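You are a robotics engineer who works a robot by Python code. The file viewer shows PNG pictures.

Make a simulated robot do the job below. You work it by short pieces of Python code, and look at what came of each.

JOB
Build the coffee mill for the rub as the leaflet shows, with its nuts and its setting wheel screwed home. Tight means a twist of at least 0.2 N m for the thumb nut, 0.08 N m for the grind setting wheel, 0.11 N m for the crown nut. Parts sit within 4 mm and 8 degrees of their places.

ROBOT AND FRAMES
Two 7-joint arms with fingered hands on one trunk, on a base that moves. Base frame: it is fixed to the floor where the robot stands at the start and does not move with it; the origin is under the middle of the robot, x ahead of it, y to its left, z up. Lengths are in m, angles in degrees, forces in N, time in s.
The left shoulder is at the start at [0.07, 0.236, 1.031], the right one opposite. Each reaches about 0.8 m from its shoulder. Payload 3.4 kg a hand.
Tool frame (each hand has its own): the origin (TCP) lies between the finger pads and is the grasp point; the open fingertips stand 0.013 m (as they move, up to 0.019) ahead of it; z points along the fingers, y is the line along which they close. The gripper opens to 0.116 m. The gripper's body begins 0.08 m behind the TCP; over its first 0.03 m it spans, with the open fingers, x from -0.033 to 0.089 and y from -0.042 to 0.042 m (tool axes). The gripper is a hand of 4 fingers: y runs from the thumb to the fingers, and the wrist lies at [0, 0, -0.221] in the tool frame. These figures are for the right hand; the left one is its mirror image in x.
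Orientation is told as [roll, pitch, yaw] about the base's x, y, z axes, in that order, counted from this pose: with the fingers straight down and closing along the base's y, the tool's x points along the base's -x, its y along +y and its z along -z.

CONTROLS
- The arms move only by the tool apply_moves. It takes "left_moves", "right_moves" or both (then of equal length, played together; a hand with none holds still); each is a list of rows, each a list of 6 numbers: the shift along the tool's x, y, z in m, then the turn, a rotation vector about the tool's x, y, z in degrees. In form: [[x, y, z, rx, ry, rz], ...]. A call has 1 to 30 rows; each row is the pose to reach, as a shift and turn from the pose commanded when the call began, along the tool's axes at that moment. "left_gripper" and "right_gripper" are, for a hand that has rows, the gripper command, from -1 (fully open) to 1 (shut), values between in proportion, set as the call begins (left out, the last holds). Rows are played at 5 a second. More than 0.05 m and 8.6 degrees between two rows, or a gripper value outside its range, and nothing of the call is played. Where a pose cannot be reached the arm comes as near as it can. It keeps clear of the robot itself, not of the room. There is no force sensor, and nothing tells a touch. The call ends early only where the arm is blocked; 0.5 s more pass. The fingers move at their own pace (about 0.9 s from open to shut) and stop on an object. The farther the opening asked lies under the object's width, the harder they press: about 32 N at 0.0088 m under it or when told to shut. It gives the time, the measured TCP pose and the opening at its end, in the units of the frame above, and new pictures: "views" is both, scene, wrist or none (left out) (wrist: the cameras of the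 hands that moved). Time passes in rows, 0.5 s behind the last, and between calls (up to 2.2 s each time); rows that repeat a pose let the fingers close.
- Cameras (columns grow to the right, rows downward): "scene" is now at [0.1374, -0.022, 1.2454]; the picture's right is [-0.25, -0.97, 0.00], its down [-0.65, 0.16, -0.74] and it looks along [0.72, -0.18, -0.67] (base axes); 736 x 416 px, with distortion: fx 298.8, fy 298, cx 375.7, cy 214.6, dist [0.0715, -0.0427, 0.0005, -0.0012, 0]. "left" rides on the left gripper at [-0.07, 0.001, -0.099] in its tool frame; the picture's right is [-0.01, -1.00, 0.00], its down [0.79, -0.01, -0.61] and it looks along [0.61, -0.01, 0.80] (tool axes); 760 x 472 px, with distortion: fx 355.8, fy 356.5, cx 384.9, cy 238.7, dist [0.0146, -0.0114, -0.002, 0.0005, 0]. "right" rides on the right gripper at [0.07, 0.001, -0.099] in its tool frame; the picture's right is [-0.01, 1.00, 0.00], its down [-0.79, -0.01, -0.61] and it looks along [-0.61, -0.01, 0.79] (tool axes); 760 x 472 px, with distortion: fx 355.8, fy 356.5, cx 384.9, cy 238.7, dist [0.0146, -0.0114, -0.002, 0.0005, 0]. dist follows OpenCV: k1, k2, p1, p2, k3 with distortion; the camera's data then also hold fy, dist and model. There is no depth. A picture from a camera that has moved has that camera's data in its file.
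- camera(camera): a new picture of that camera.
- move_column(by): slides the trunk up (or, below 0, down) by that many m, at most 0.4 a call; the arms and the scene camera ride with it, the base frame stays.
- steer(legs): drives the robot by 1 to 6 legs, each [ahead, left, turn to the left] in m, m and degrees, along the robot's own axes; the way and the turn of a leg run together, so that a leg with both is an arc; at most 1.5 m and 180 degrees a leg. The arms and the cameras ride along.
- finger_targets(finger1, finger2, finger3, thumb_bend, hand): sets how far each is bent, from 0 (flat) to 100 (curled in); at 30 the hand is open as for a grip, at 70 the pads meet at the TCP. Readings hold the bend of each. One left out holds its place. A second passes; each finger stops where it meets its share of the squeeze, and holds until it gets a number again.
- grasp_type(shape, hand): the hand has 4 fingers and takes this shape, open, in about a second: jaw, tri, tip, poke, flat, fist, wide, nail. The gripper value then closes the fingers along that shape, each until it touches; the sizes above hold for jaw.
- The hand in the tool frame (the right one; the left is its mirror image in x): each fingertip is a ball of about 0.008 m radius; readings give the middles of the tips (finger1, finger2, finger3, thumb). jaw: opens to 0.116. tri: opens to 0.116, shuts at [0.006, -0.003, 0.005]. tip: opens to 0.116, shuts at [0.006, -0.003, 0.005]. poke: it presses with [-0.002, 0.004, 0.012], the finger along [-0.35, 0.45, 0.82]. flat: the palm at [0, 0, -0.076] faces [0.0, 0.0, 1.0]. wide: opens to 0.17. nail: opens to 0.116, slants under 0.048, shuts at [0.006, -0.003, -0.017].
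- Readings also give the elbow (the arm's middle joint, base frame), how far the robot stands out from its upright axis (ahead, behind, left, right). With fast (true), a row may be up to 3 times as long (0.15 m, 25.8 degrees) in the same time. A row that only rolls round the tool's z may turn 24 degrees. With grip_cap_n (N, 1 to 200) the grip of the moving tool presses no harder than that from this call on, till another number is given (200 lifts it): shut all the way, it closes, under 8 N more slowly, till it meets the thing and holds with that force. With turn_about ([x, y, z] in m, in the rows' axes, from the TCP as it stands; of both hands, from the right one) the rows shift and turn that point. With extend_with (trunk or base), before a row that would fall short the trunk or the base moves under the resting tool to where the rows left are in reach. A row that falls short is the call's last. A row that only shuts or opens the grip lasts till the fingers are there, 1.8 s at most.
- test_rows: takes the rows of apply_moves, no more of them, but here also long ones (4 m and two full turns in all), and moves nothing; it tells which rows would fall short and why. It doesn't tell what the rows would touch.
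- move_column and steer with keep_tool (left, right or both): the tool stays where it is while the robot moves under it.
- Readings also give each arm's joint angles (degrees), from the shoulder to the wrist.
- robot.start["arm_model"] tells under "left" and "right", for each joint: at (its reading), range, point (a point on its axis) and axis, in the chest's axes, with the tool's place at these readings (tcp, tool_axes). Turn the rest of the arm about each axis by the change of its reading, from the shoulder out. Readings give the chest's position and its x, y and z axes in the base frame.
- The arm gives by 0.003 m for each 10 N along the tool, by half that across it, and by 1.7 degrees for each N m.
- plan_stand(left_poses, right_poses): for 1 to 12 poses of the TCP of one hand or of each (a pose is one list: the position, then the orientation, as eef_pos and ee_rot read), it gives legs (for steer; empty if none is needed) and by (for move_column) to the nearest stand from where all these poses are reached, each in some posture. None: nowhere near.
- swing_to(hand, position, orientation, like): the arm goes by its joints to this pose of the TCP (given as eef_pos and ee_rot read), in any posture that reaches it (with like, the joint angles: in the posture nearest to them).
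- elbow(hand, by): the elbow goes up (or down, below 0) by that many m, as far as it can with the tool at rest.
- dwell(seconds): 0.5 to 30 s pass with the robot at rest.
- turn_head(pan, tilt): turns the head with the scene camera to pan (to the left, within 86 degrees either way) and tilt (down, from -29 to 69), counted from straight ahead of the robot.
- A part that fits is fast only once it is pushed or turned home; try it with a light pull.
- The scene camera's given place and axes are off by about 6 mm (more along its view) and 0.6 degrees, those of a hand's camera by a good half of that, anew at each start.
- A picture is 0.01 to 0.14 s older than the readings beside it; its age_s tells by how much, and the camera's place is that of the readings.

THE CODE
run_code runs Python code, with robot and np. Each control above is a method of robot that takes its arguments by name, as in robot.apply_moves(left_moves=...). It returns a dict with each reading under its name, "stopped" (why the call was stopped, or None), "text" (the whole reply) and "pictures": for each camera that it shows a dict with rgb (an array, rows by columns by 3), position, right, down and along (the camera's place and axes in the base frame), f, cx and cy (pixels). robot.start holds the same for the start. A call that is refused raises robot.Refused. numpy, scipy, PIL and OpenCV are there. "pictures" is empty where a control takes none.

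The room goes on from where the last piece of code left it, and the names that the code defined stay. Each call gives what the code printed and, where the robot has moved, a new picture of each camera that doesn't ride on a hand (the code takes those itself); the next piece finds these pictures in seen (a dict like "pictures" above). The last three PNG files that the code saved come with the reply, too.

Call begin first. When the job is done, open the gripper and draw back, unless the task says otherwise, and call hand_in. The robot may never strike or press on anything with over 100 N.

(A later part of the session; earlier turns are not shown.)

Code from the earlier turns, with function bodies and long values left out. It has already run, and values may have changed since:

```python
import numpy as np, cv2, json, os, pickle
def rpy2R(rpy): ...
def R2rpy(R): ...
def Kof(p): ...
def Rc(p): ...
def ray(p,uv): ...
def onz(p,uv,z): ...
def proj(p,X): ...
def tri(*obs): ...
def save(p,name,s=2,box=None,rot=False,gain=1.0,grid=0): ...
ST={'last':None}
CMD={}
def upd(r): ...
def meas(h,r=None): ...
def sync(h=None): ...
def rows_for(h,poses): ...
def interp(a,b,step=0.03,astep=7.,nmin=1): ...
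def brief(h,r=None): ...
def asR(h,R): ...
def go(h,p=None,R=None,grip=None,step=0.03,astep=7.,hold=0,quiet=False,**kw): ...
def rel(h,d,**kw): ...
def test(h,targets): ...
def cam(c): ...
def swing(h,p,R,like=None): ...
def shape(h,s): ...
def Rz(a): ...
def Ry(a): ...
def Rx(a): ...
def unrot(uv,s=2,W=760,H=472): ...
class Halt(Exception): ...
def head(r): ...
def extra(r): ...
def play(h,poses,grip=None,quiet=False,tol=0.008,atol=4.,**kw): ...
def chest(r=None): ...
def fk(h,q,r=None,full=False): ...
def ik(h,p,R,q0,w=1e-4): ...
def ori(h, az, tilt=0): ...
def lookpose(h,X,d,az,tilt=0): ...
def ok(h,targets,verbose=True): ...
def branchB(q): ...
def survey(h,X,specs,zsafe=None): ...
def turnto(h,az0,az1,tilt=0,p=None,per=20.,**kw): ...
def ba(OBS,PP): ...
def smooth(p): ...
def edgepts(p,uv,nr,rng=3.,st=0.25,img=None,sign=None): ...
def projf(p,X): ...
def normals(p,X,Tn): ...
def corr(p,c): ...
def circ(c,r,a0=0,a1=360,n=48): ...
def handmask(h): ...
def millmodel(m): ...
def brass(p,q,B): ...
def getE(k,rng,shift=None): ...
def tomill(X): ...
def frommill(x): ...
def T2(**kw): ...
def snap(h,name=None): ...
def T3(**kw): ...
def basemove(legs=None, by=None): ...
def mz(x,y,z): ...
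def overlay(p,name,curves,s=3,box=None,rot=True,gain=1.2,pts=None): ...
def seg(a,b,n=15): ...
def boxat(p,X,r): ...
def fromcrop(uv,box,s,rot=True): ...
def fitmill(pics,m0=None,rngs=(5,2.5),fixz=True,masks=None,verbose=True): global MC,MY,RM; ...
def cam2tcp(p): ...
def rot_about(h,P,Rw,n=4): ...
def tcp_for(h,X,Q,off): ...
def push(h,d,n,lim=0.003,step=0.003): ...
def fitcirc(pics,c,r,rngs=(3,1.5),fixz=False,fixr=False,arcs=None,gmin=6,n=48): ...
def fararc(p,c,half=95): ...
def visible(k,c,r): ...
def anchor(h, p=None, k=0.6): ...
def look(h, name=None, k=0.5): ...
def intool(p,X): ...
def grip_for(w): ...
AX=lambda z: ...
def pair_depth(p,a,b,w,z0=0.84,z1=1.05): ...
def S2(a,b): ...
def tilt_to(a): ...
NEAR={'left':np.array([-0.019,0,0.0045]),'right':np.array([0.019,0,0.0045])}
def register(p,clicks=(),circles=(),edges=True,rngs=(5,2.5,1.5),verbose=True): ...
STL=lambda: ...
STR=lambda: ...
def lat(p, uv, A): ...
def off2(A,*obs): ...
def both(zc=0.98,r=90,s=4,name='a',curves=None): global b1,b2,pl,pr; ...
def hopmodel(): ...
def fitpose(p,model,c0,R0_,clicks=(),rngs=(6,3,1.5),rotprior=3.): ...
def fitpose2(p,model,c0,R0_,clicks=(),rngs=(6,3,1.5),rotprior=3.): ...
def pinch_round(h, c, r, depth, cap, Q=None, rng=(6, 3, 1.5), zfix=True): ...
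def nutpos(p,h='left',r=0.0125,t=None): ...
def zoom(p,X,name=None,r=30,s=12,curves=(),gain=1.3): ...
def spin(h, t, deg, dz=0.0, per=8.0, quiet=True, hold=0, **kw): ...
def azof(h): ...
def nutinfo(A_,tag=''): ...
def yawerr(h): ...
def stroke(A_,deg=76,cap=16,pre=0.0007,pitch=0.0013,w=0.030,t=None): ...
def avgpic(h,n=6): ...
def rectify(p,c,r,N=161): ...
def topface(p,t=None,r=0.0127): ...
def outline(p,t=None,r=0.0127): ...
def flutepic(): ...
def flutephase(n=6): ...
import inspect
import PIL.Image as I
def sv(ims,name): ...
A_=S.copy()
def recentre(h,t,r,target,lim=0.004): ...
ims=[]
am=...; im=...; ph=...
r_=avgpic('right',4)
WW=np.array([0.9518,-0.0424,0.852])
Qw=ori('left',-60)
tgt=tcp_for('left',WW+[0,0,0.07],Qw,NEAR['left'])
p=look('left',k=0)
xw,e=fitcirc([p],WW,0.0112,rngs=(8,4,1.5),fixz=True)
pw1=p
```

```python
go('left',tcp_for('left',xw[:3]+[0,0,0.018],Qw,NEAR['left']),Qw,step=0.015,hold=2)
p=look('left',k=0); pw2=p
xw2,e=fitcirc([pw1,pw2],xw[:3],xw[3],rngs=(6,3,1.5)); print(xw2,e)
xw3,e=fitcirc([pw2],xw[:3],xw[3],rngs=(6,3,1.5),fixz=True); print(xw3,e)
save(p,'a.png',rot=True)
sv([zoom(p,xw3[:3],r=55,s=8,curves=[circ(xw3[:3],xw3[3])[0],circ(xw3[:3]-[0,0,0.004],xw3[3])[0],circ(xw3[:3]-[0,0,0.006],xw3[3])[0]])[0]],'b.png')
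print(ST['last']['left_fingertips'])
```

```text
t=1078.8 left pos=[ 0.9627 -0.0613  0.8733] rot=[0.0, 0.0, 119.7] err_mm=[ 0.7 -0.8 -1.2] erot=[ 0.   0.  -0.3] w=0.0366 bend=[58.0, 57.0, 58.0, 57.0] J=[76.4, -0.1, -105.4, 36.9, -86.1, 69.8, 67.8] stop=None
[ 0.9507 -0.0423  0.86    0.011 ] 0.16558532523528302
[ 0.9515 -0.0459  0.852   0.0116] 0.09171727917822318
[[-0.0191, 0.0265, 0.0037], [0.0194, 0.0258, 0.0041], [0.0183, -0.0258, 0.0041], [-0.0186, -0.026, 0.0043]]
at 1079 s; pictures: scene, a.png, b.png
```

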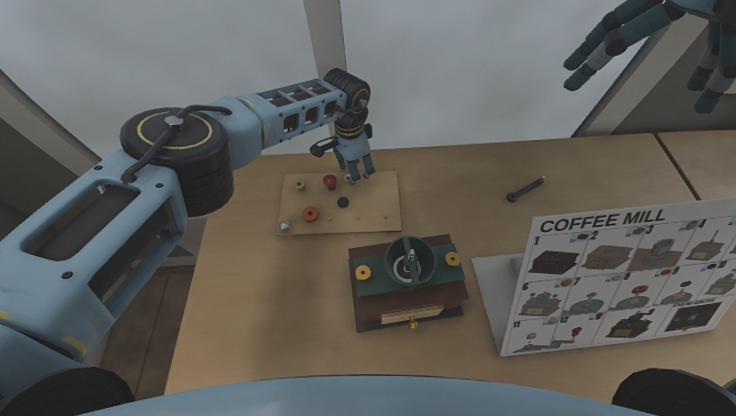

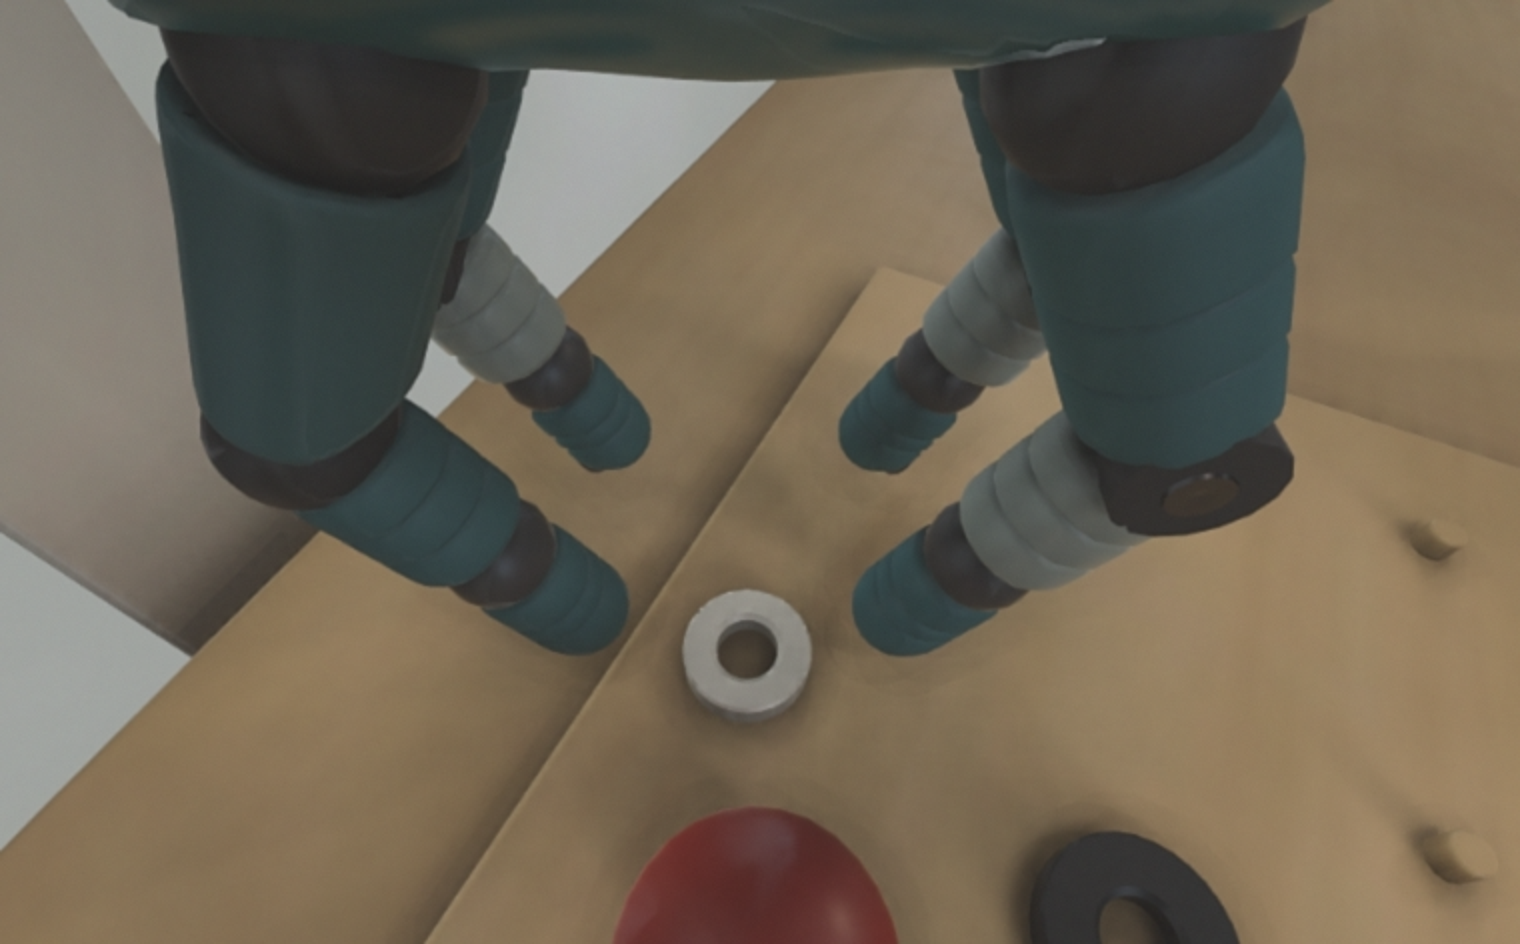

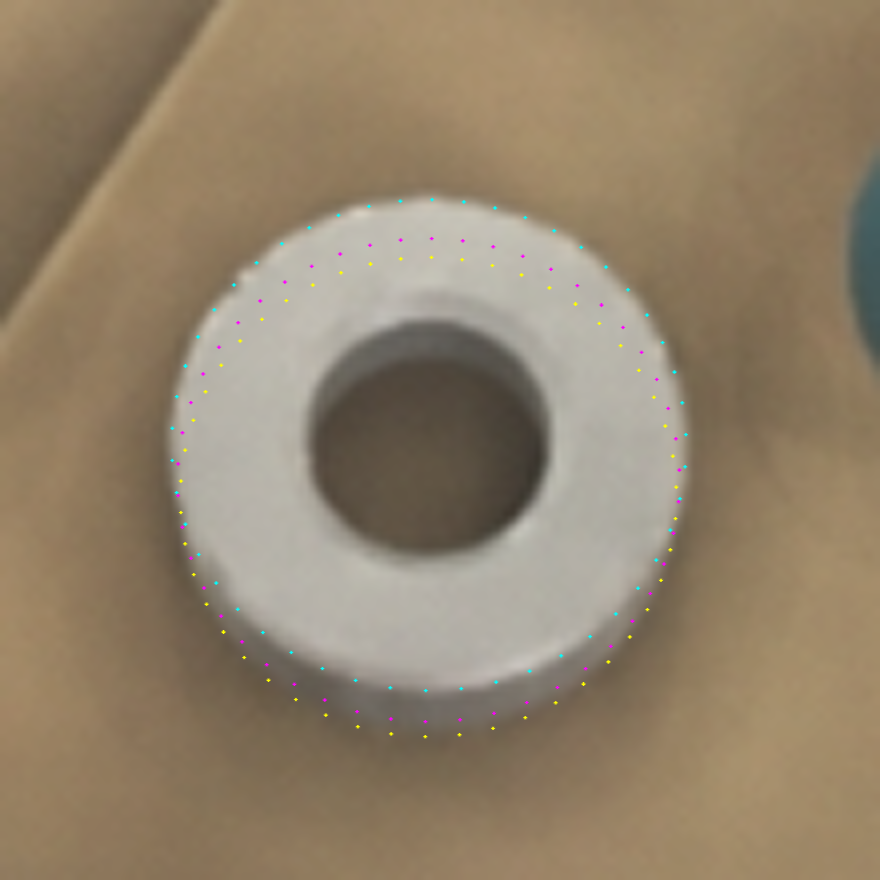

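```python
go('left',grip=grip_for(0.030),hold=2,quiet=True)
def stepdown(h,c,r,n,dz=0.0015):
    for i in range(n):
        rel(h,[0,0,-dz],hold=1,quiet=True); p=look(h,k=0)
        x,e=fitcirc([p],c,r,rngs=(6,3,1.5),fixr=True); t=intool(p,x[:3]); c=x[:3]
        ft=np.array(ST['last'][h+'_fingertips'])
        print('cmd',CMD[h][0][2].round(4),'meas',meas(h)[0][2].round(4),'camT',p['T'][2].round(4),'part in tool',(t*1000).round(1),round(e,2),'tips z',(ft[:,2]*1000).round(1),'y',(ft[:,1]*1000).round(1))
    return x,p
xq,p=stepdown('left',xw3[:3],0.0112,6,0.002)
```

```text
cmd 0.8725 meas 0.8711 camT 0.8725 part in tool [-20.5   2.   17. ] 0.15 tips z [4.3 4.2 5.2 4.5] y [ 22.2  22.7 -23.1 -23.1]
cmd 0.8705 meas 0.8689 camT 0.8705 part in tool [-20.6   1.5  15. ] 0.14 tips z [4.  4.2 5.2 4.5] y [ 22.6  22.7 -23.1 -23.1]
cmd 0.8685 meas 0.868 camT 0.8685 part in tool [-20.4   1.4  13.1] 0.17 tips z [4.  4.2 5.2 4.5] y [ 22.6  22.7 -23.1 -23.1]
cmd 0.8665 meas 0.8664 camT 0.8665 part in tool [-20.4   1.2  11.1] 0.13 tips z [4.  4.2 5.2 4.5] y [ 22.6  22.7 -23.1 -23.1]
cmd 0.8645 meas 0.864 camT 0.8645 part in tool [-20.    1.3   9.3] 0.16 tips z [4.  4.2 5.2 4.5] y [ 22.6  22.7 -23.1 -23.1]
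cmd 0.8625 meas 0.8623 camT 0.8625 part in tool [-20.2   1.    8.4] 0.17 tips z [4.  4.2 5.2 4.5] y [ 22.6  22.7 -23.1 -23.1]
at 1083 s; pictures: scene
```

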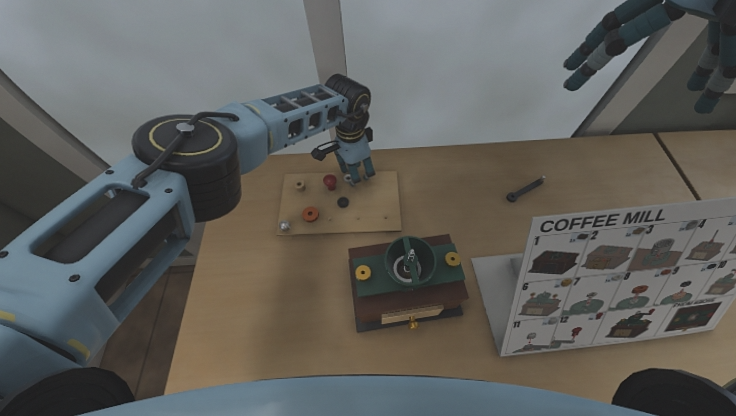

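```python
xq,p=stepdown('left',xq[:3],0.0112,2,0.001)
sv([zoom(p,xq[:3],r=110,s=4)[0]],'a.png')
```

```text
cmd 0.8615 meas 0.8611 camT 0.8615 part in tool [-19.6   1.4   7. ] 0.15 tips z [4.  4.2 5.2 3.6] y [ 22.6  22.7 -23.1 -23.8]
cmd 0.8605 meas 0.8613 camT 0.8605 part in tool [-19.6   1.1   7.1] 0.17 tips z [4.4 4.8 5.2 3.6] y [ 22.1  22.9 -23.1 -23.8]
at 1085 s; pictures: scene, a.png
```

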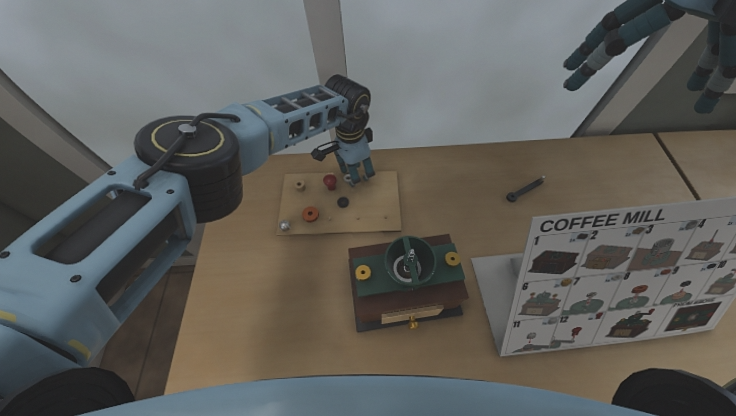

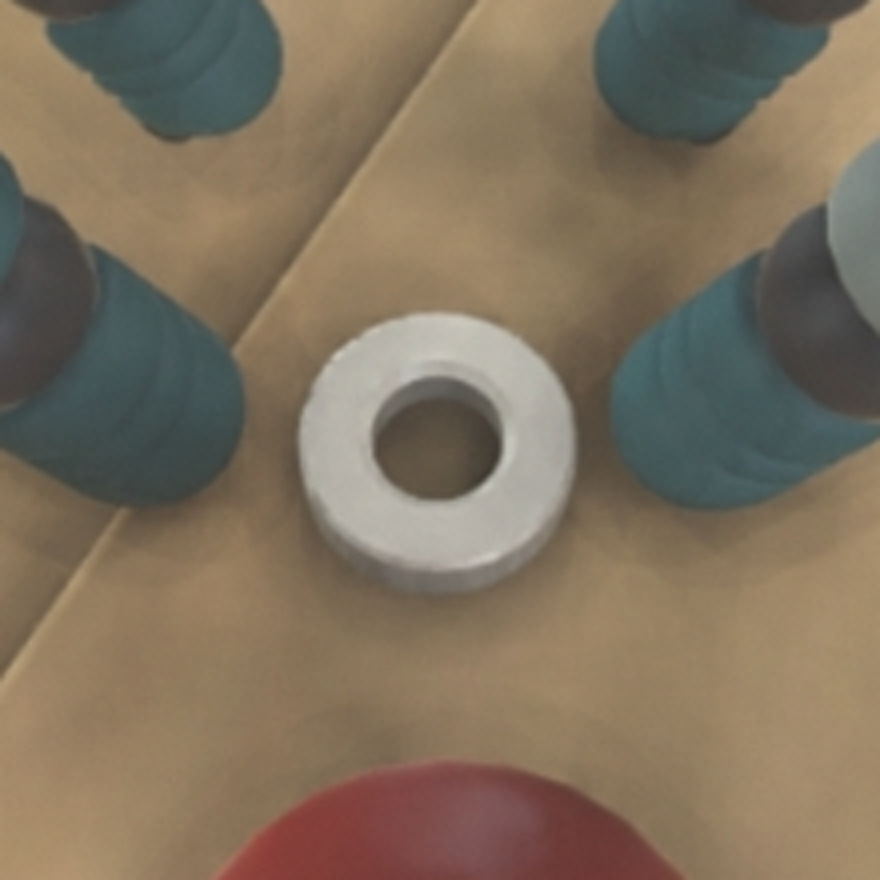

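```python
rel('left',np.array([0,0,0.0009])+Qw@np.array([-0.0005,0.0005,0]),hold=1,quiet=True)
p0=look('left',k=0)
go('left',grip=1,hold=5,grip_cap_n=8); print(ST['last']['left_fingertips'])
p1=look('left',k=0)
rel('left',[0,0,0.008],step=0.003,hold=1,quiet=True)
p2=look('left',k=0)
t_=np.array([-0.019,0.001,0.007])
sv([zoom(p,p['T']+p['TQ']@t_,r=70,s=3)[0] for p in (p0,p1,p2)],'a.png')
x_,e=fitcirc([p2],p2['T']+p2['TQ']@t_,0.0112,rngs=(6,3,1.5),fixr=True); print(intool(p2,x_[:3])*1000,e)
```

```text
t=1087.4 left pos=[ 0.9619 -0.0598  0.8609] rot=[0.0, 0.1, 119.7] err_mm=[ 0.6  0.5 -0.5] erot=[-0.1 -0.  -0.3] w=0.0128 bend=[64.0, 71.0, 71.0, 64.0] J=[74.8, -1.4, -105.5, 34.1, -86.2, 68.7, 66.5] stop=None
[[-0.0181, 0.018, 0.0046], [0.0191, 0.0062, 0.0031], [0.0193, -0.0068, 0.0039], [-0.0196, -0.0148, 0.0041]]
[-16.2791   1.0157   9.2016] 0.3711726644965078
at 1089 s; pictures: scene, a.png
```

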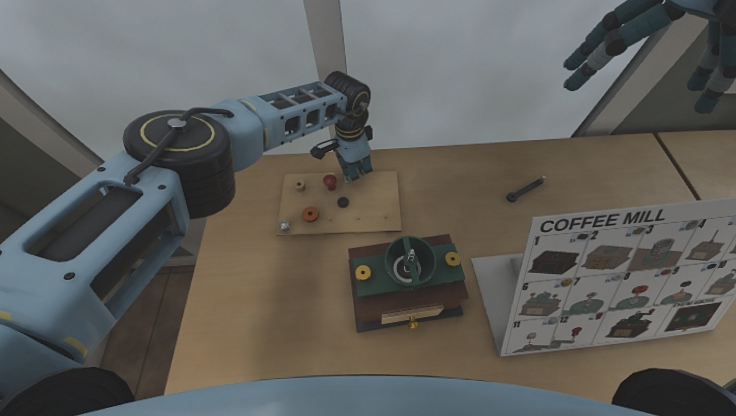

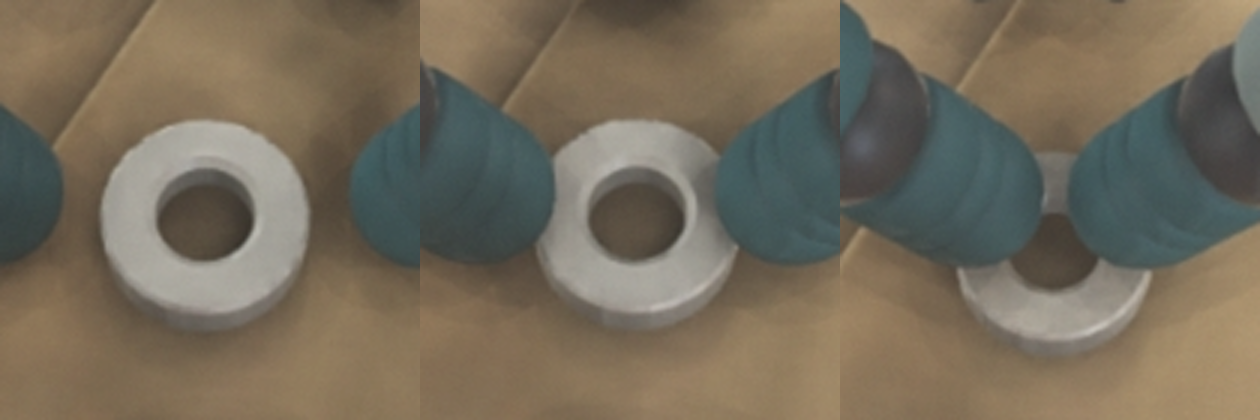

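```python
rel('left',[0,0,0.035],step=0.01,quiet=True)
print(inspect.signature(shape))
r=robot.grasp_type(shape='nail',hand='left'); print(r['text'][:1500])
```

```text
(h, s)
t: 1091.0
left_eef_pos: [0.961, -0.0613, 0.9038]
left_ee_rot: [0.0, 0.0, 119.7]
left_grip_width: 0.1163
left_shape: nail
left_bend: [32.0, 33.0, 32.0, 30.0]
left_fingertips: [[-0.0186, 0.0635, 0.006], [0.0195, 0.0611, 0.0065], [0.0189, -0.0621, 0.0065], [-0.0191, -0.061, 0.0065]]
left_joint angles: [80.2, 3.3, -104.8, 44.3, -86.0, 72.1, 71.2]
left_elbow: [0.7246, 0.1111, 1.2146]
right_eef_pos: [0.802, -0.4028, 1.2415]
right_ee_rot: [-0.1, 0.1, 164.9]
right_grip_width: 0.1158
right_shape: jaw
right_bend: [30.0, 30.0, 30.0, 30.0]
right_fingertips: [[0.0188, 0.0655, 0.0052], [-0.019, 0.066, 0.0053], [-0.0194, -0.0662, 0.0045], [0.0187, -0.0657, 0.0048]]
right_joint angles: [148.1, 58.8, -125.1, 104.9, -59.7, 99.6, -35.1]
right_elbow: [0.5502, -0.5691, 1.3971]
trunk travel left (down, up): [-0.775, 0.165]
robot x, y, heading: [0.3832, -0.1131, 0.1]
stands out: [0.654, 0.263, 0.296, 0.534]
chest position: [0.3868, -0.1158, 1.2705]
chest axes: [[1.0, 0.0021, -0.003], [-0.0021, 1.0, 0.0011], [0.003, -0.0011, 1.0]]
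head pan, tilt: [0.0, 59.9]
at 1091 s; pictures: scene
```

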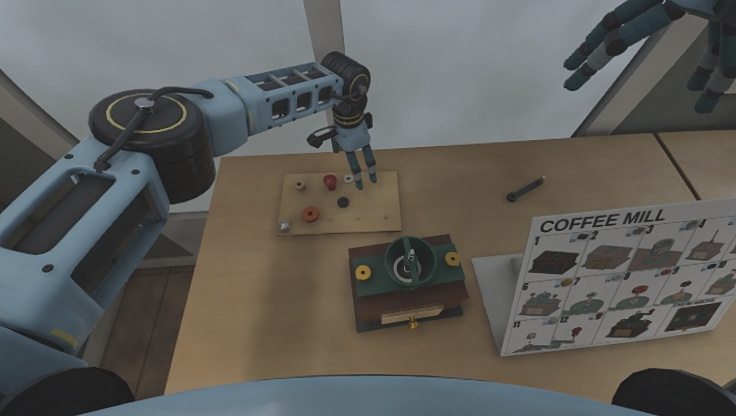

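```python
ims=[]
for w in (0.048,0.034,0.022):
    go('left',grip=grip_for(w),hold=4,quiet=True,grip_cap_n=8)
    print(w,ST['last']['left_grip_width'],ST['last']['left_fingertips'],ST['last']['left_bend'],ST['last']['left_shape'])
    p=look('left',k=0); ims.append(p['rgb'][::-1,::-1][100:,130:630])
sv([np.asarray(I.fromarray(i).resize((600,446))) for i in ims],'a.png')
```

```text
0.048 0.0472 [[-0.0185, 0.0297, -0.0123], [0.0188, 0.0274, -0.013], [0.0187, -0.029, -0.0131], [-0.0178, -0.0279, -0.0138]] [58.0, 58.0, 58.0, 48.0] nail
0.034 0.0331 [[-0.0184, 0.024, -0.0172], [0.0185, 0.0249, -0.0164], [0.0193, -0.0248, -0.0164], [-0.0167, -0.0244, -0.0173]] [62.0, 62.0, 62.0, 48.0] nail
0.022 0.022 [[-0.0191, 0.0199, -0.018], [0.0191, 0.0186, -0.018], [0.0187, -0.0194, -0.0165], [-0.0179, -0.0185, -0.0165]] [67.0, 68.0, 67.0, 48.0] nail
at 1096 s; pictures: scene, a.png
```

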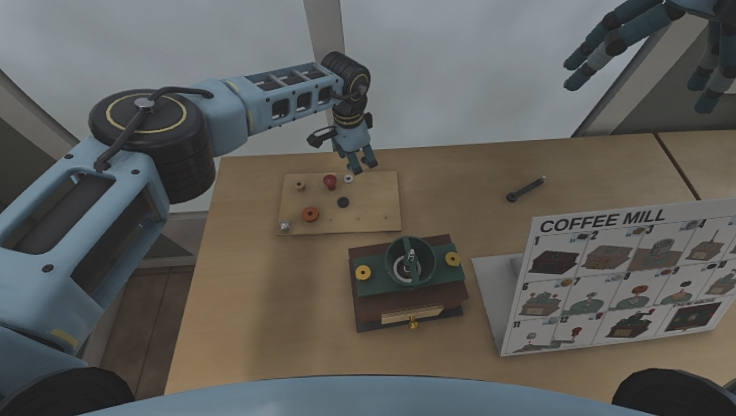

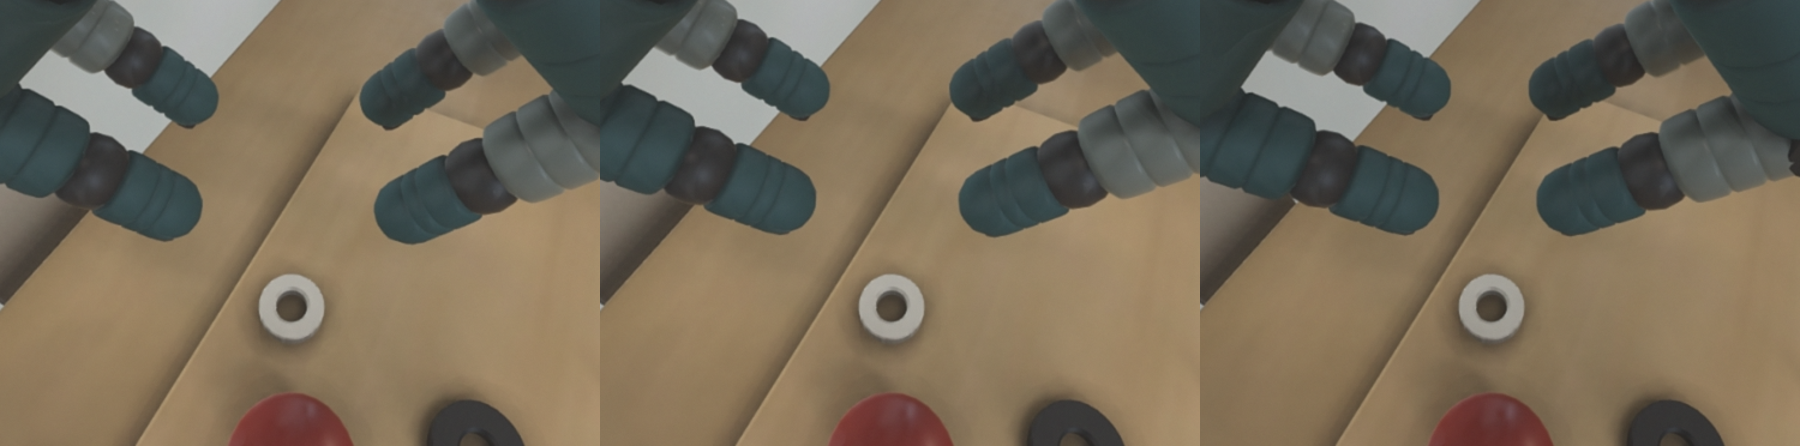

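```python
go('left',[0.93,-0.04,1.0],step=0.03,quiet=True)
go('left',[0.85,-0.06,1.10],ori('left',-90),step=0.03,hold=1)
Xf=np.array([0.85,-0.06,1.11])
P_,Q_=lookpose('right',Xf,0.22,90,-48); print(P_,ok('right',[(P_,Q_)]))
go('right',[0.85,-0.32,1.24],ori('right',90,-10),quiet=True)
go('right',P_,Q_,hold=2)
r_=avgpic('right',4); save(r_,'a.png',rot=True,gain=1.4)
sv([zoom(r_,Xf,r=90,s=7,gain=1.8)[0]],'b.png')
```

```text
t=1099.5 left pos=[ 0.8501 -0.0592  1.1013] rot=[0.2, 0.1, 89.9] err_mm=[0.1 0.8 1.3] erot=[-0.1  0.2 -0.1] w=0.0221 bend=[67.0, 68.0, 67.0, 48.0] J=[104.4, 25.0, -97.6, 93.9, -77.1, 87.6, 67.5] stop=None
[ 0.8488 -0.1585  1.1123] True
t=1105.0 right pos=[ 0.85   -0.159   1.1125] rot=[0.2, -47.8, 90.0] err_mm=[ 1.2 -0.5  0.2] erot=[-0.2  0.1  0.1] w=0.1158 bend=[30.0, 30.0, 30.0, 30.0] J=[111.4, 49.0, -116.8, 105.7, -37.9, 43.5, 29.9] stop=None
at 1105 s; pictures: scene, a.png, b.png
```

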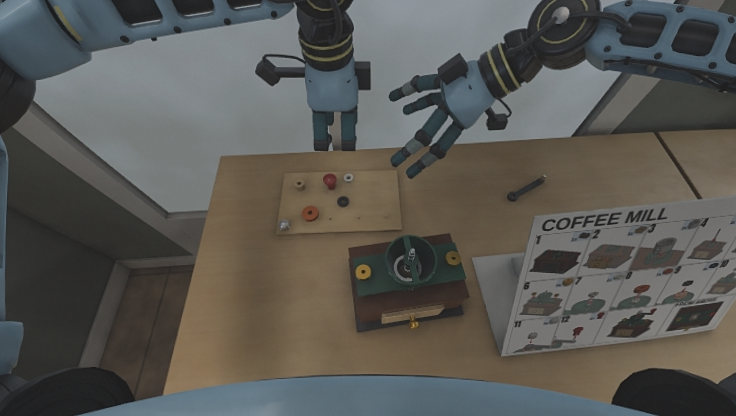

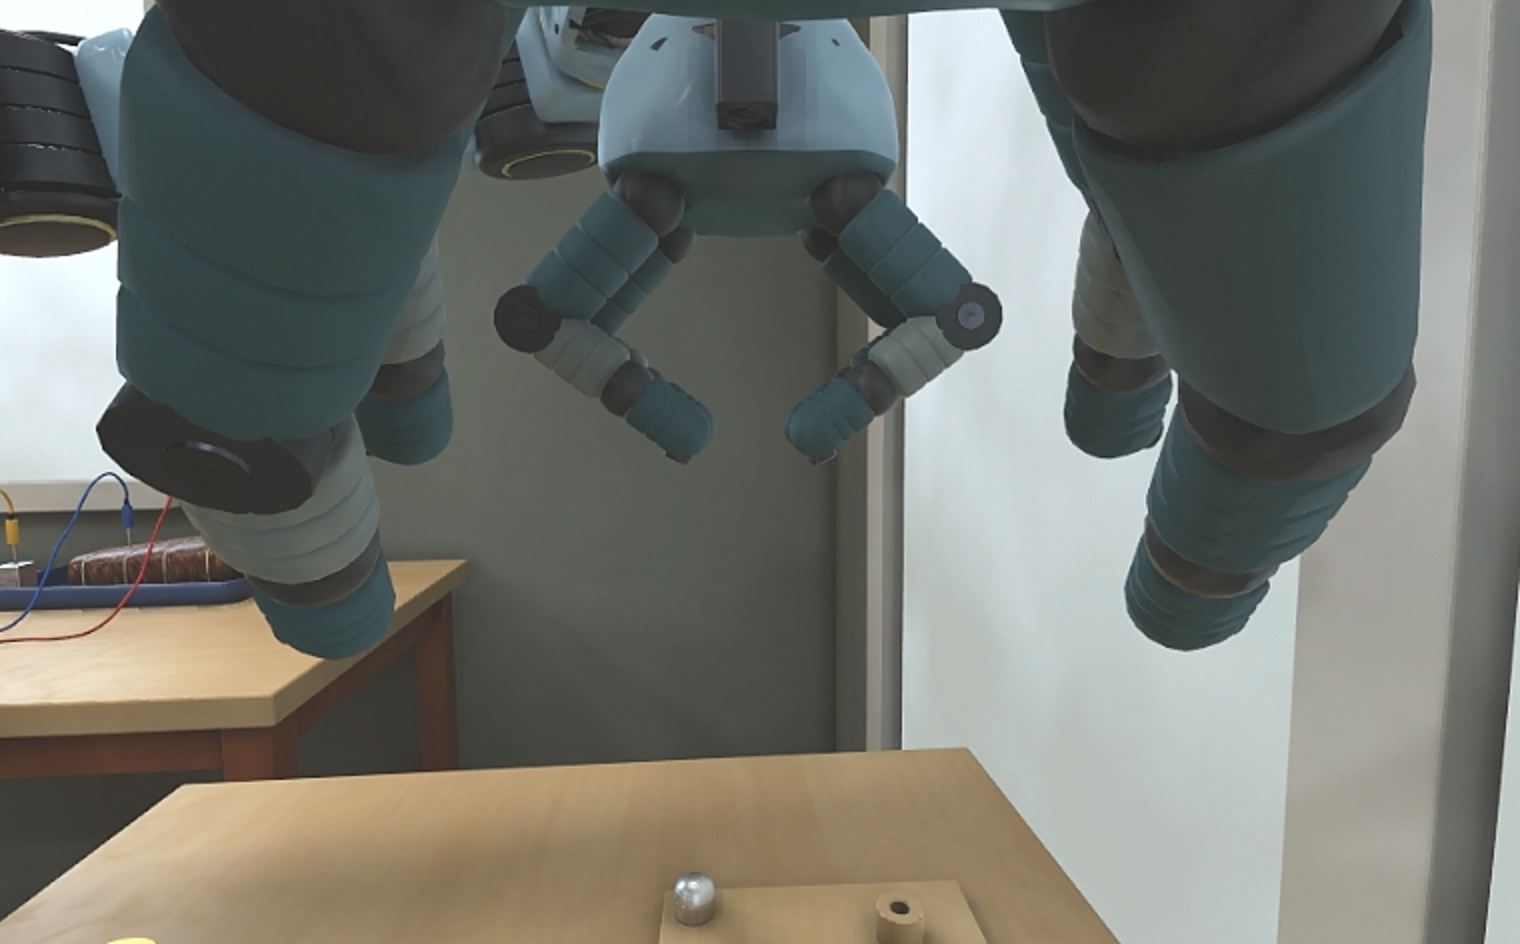

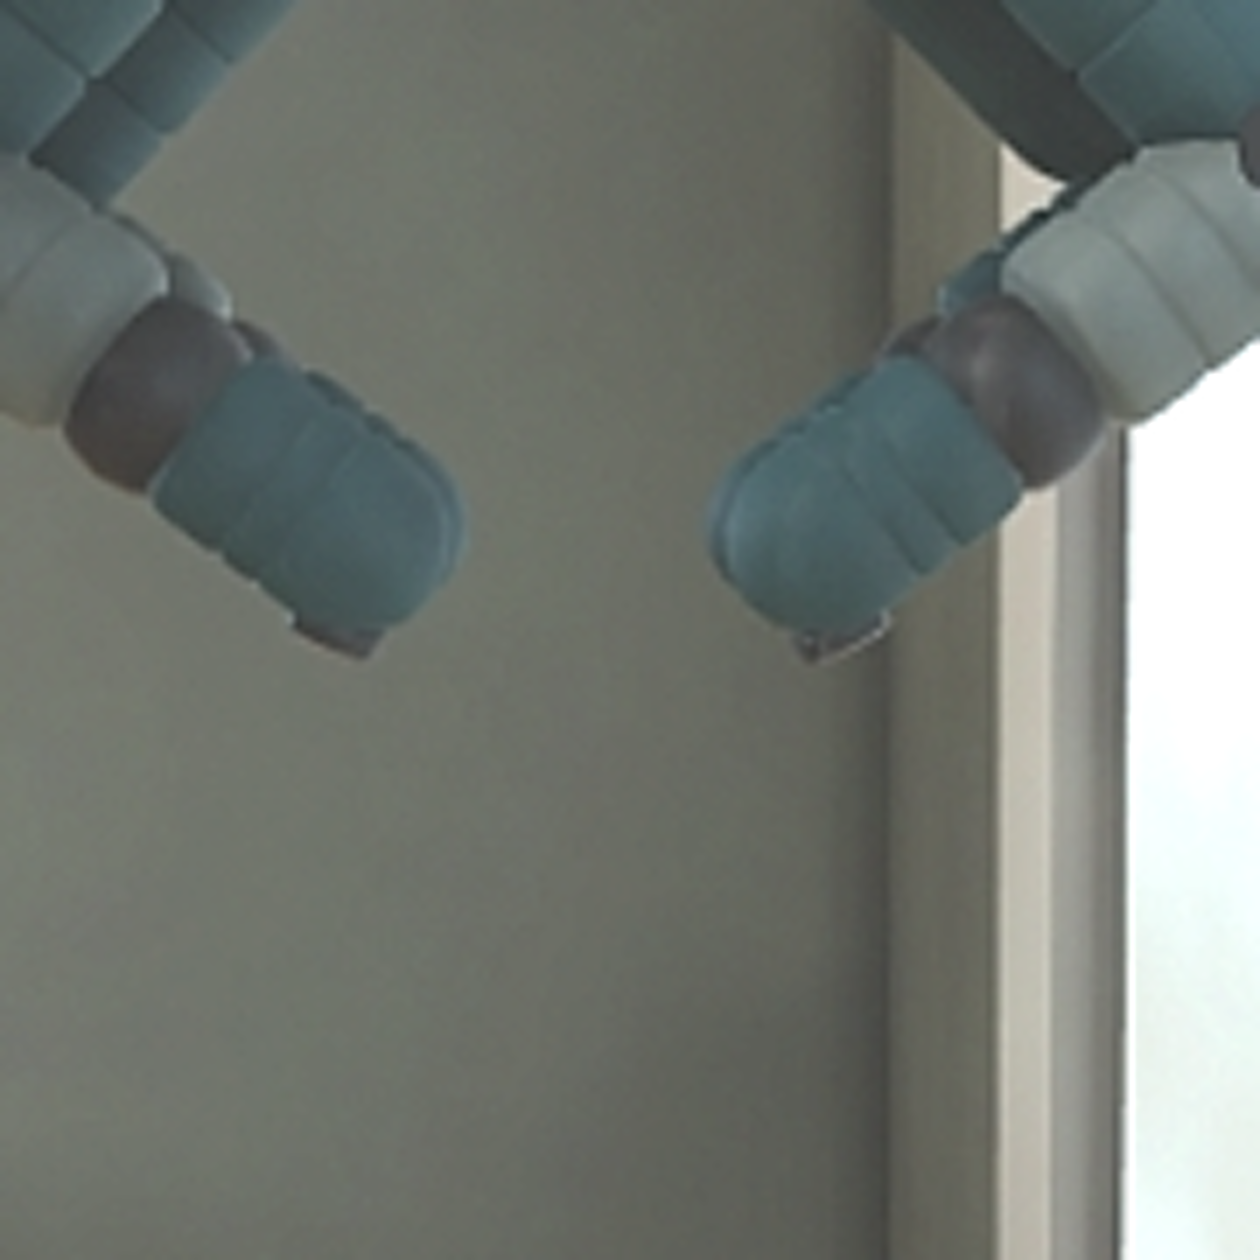

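```python
go('right',[0.85,-0.32,1.24],ori('right',90,-10),quiet=True)
go('right',[0.80,-0.40,1.24],ori('right',150),quiet=True)
NAIL=np.array([-0.0185,0.0,-0.007])
Qw=ori('left',-32)
WW=np.array([0.9515,-0.0455,0.853])
tgt=tcp_for('left',WW+[0,0,0.05],Qw,NAIL); print(ok('left',[(tgt,Qw),(tgt-[0,0,0.056],Qw)]))
go('left',tgt+[0,0,0.06],Qw,grip=grip_for(0.032),quiet=True); go('left',tgt,Qw,step=0.02,hold=1,quiet=True)
p=look('left',k=0); xq,e=fitcirc([p],WW,0.0112,rngs=(8,4,1.5),fixz=True); print(xq,e)
go('left',tcp_for('left',xq[:3]+[0,0,0.006],Qw,NAIL),Qw,step=0.012,hold=2)
p=look('left',k=0); xq,e=fitcirc([p],xq[:3],0.0112,rngs=(8,4,1.5),fixr=True); print(xq,e,intool(p,xq[:3])*1000)
save(p,'a.png',rot=True)
print(ST['last']['left_fingertips'])
```

```text
True
[ 0.9507 -0.045   0.853   0.0114] 0.17463276427030472
t=1115.1 left pos=[ 0.9665 -0.0566  0.852 ] rot=[0.0, -0.2, 147.6] err_mm=[ 0.1 -1.8  0. ] erot=[ 0.1  0.2 -0.4] w=0.0314 bend=[62.0, 63.0, 63.0, 48.0] J=[73.7, -4.5, -107.0, 27.0, -83.7, 68.4, 90.3] stop=None
[ 0.9495 -0.0437  0.8538  0.0112] 0.16065415293678154 [-20.2437  -0.4083  -1.82  ]
[[-0.0185, 0.0241, -0.0175], [0.0189, 0.0238, -0.0174], [0.0193, -0.0236, -0.0179], [-0.0179, -0.0243, -0.0177]]
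at 1115 s; pictures: scene, a.png
```

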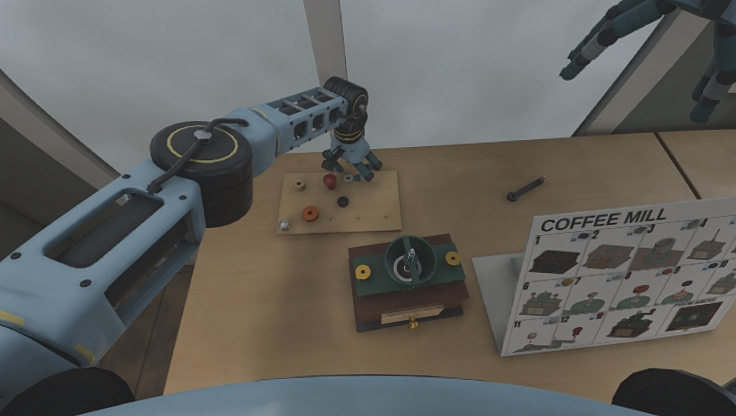

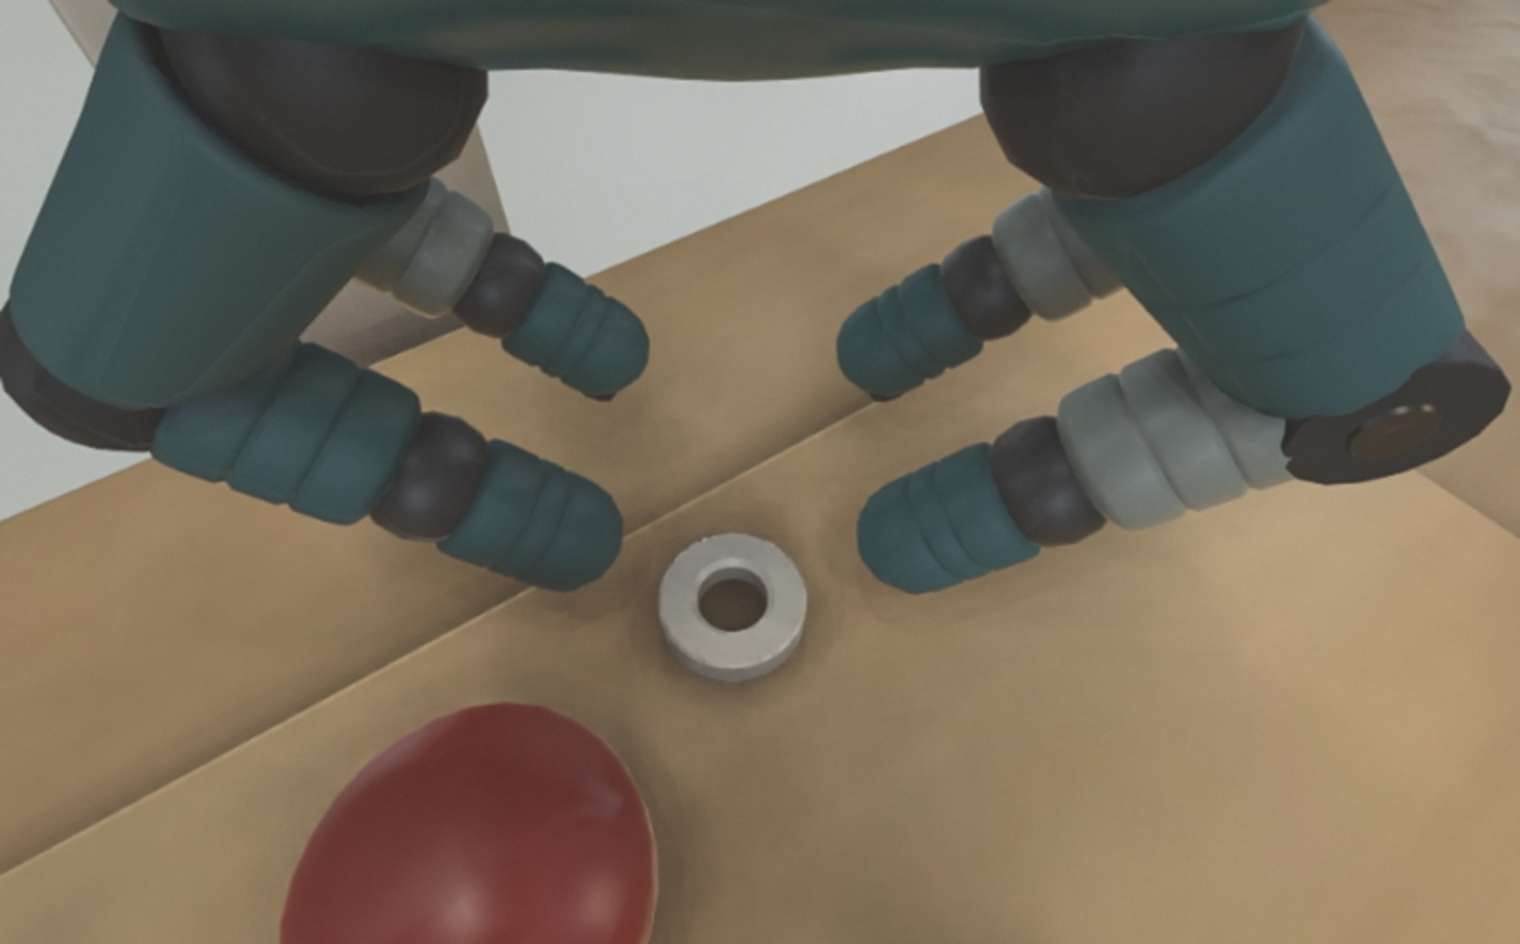

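```python
rel('left',Qw@np.array([-0.0015,-0.0002,0])+[0,0,-0.004],hold=1,quiet=True)
xq,p=stepdown('left',xq[:3],0.0112,5,0.0015)
```

```text
cmd 0.8465 meas 0.8475 camT 0.8465 part in tool [-18.6  -0.   -6.9] 0.2 tips z [-17.5 -17.4 -17.9 -17.7] y [ 24.1  23.8 -23.6 -24.3]
cmd 0.845 meas 0.8453 camT 0.845 part in tool [-17.6   0.2  -8.9] 0.2 tips z [-17.5 -17.4 -17.9 -17.7] y [ 24.1  23.8 -23.6 -24.3]
cmd 0.8435 meas 0.8438 camT 0.8435 part in tool [-17.6  -0.3 -10.1] 0.17 tips z [-17.5 -17.4 -17.9 -17.7] y [ 24.1  23.8 -23.6 -24.3]
cmd 0.842 meas 0.8427 camT 0.842 part in tool [-18.1  -0.6 -11.3] 0.14 tips z [-17.5 -17.4 -17.9 -17.7] y [ 24.1  23.8 -23.6 -24.3]
cmd 0.8405 meas 0.8415 camT 0.8405 part in tool [-18.7  -0.7 -13.9] 0.17 tips z [-17.5 -17.4 -17.9 -17.7] y [ 24.1  23.8 -23.6 -24.3]
at 1119 s; pictures: scene
```

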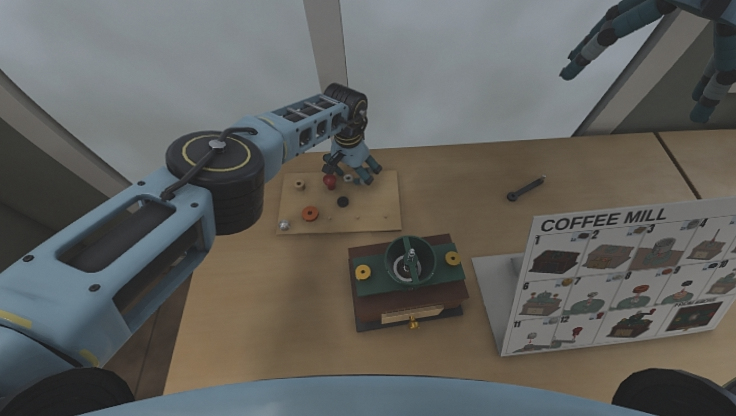

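```python
xq,p=stepdown('left',xq[:3],0.0112,3,0.001)
sv([zoom(p,xq[:3],r=110,s=4)[0]],'a.png')
```

```text
cmd 0.8395 meas 0.8397 camT 0.8395 part in tool [-18.   -0.2 -14.2] 0.2 tips z [-19.3 -17.6 -17.9 -17.7] y [ 23.9  23.6 -23.6 -24.3]
cmd 0.8385 meas 0.8396 camT 0.8385 part in tool [-18.5  -0.3 -14.5] 0.18 tips z [-19.3 -17.6 -17.9 -18.1] y [ 23.9  23.6 -23.6 -24.1]
cmd 0.8375 meas 0.8398 camT 0.8375 part in tool [-18.5  -0.5 -14.4] 0.2 tips z [-19.3 -17.6 -17.9 -18.5] y [ 23.9  23.6 -23.6 -23.8]
at 1121 s; pictures: scene, a.png
```

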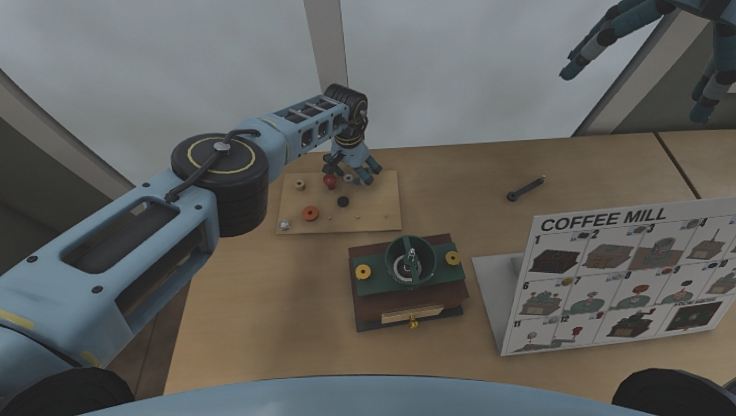

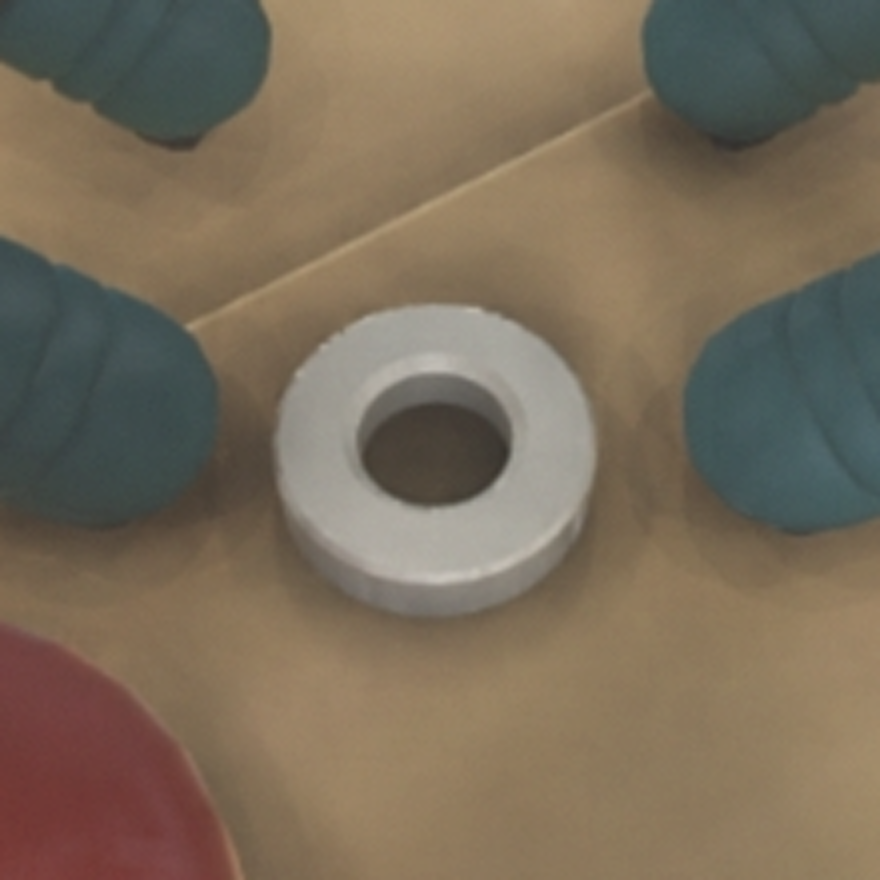

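```python
rel('left',np.array([0,0,0.0012]),hold=1,quiet=True)
p0=look('left',k=0)
go('left',grip=1,hold=5,grip_cap_n=5); print(ST['last']['left_fingertips'])
p1=look('left',k=0)
rel('left',[0,0,0.008],step=0.008,hold=1,quiet=True); print(ST['last']['left_fingertips'])
p2=look('left',k=0)
t_=np.array([-0.0185,0.0,-0.0144])
sv([zoom(p,p['T']+p['TQ']@t_,r=80,s=3)[0] for p in (p0,p1,p2)],'a.png')
x_,e=fitcirc([p2],p2['T']+p2['TQ']@t_,0.0112,rngs=(6,3,1.5),fixr=True); print(intool(p2,x_[:3])*1000,e)
```

```text
t=1123.7 left pos=[ 0.964  -0.0548  0.8395] rot=[0.0, -0.3, 147.6] err_mm=[-1.2 -1.   0.8] erot=[ 0.2  0.3 -0.4] w=0.0119 bend=[70.0, 76.0, 77.0, 48.0] J=[71.4, -7.1, -106.8, 21.5, -83.5, 67.6, 87.6] stop=None
[[-0.0189, 0.0154, -0.0173], [0.0192, 0.0062, -0.019], [0.0184, -0.006, -0.0189], [-0.0191, -0.0158, -0.0187]]
[[-0.0186, 0.0112, -0.0173], [0.0188, 0.006, -0.0159], [0.0193, -0.0063, -0.0165], [-0.0186, -0.011, -0.0166]]
[-25.5611   0.4192 -26.4948] 0.3873164457915264
at 1125 s; pictures: scene, a.png
```

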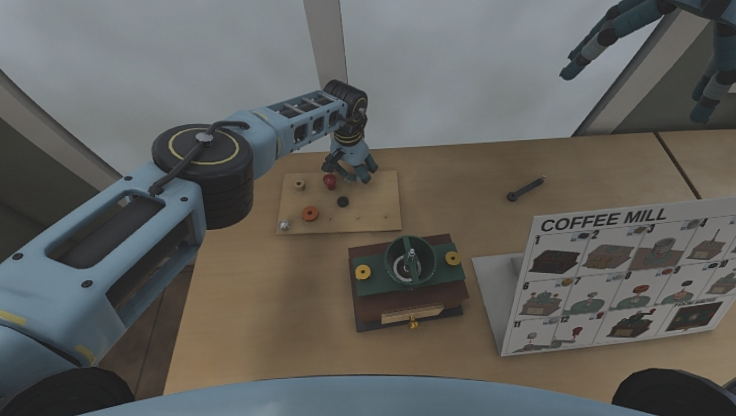

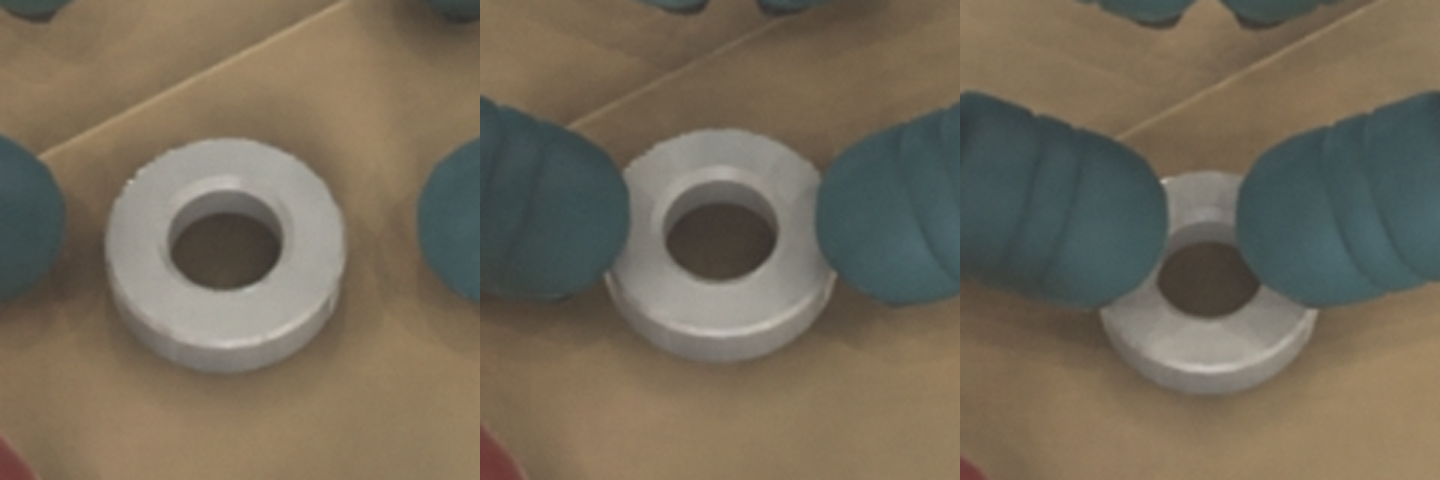

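```python
p0=look('left',k=0)
rel('left',[0,0,0.004],step=0.004,hold=1,quiet=True); print(ST['last']['left_fingertips'])
p1=look('left',k=0)
sv([zoom(p,p['T']+p['TQ']@t_,r=80,s=3)[0] for p in (p2,p0,p1)],'a.png')
```

```text
[[-0.0189, 0.0066, -0.0176], [0.0192, 0.0054, -0.0163], [0.0193, -0.0063, -0.0165], [-0.0189, -0.0059, -0.0188]]
at 1126 s; pictures: scene, a.png
```

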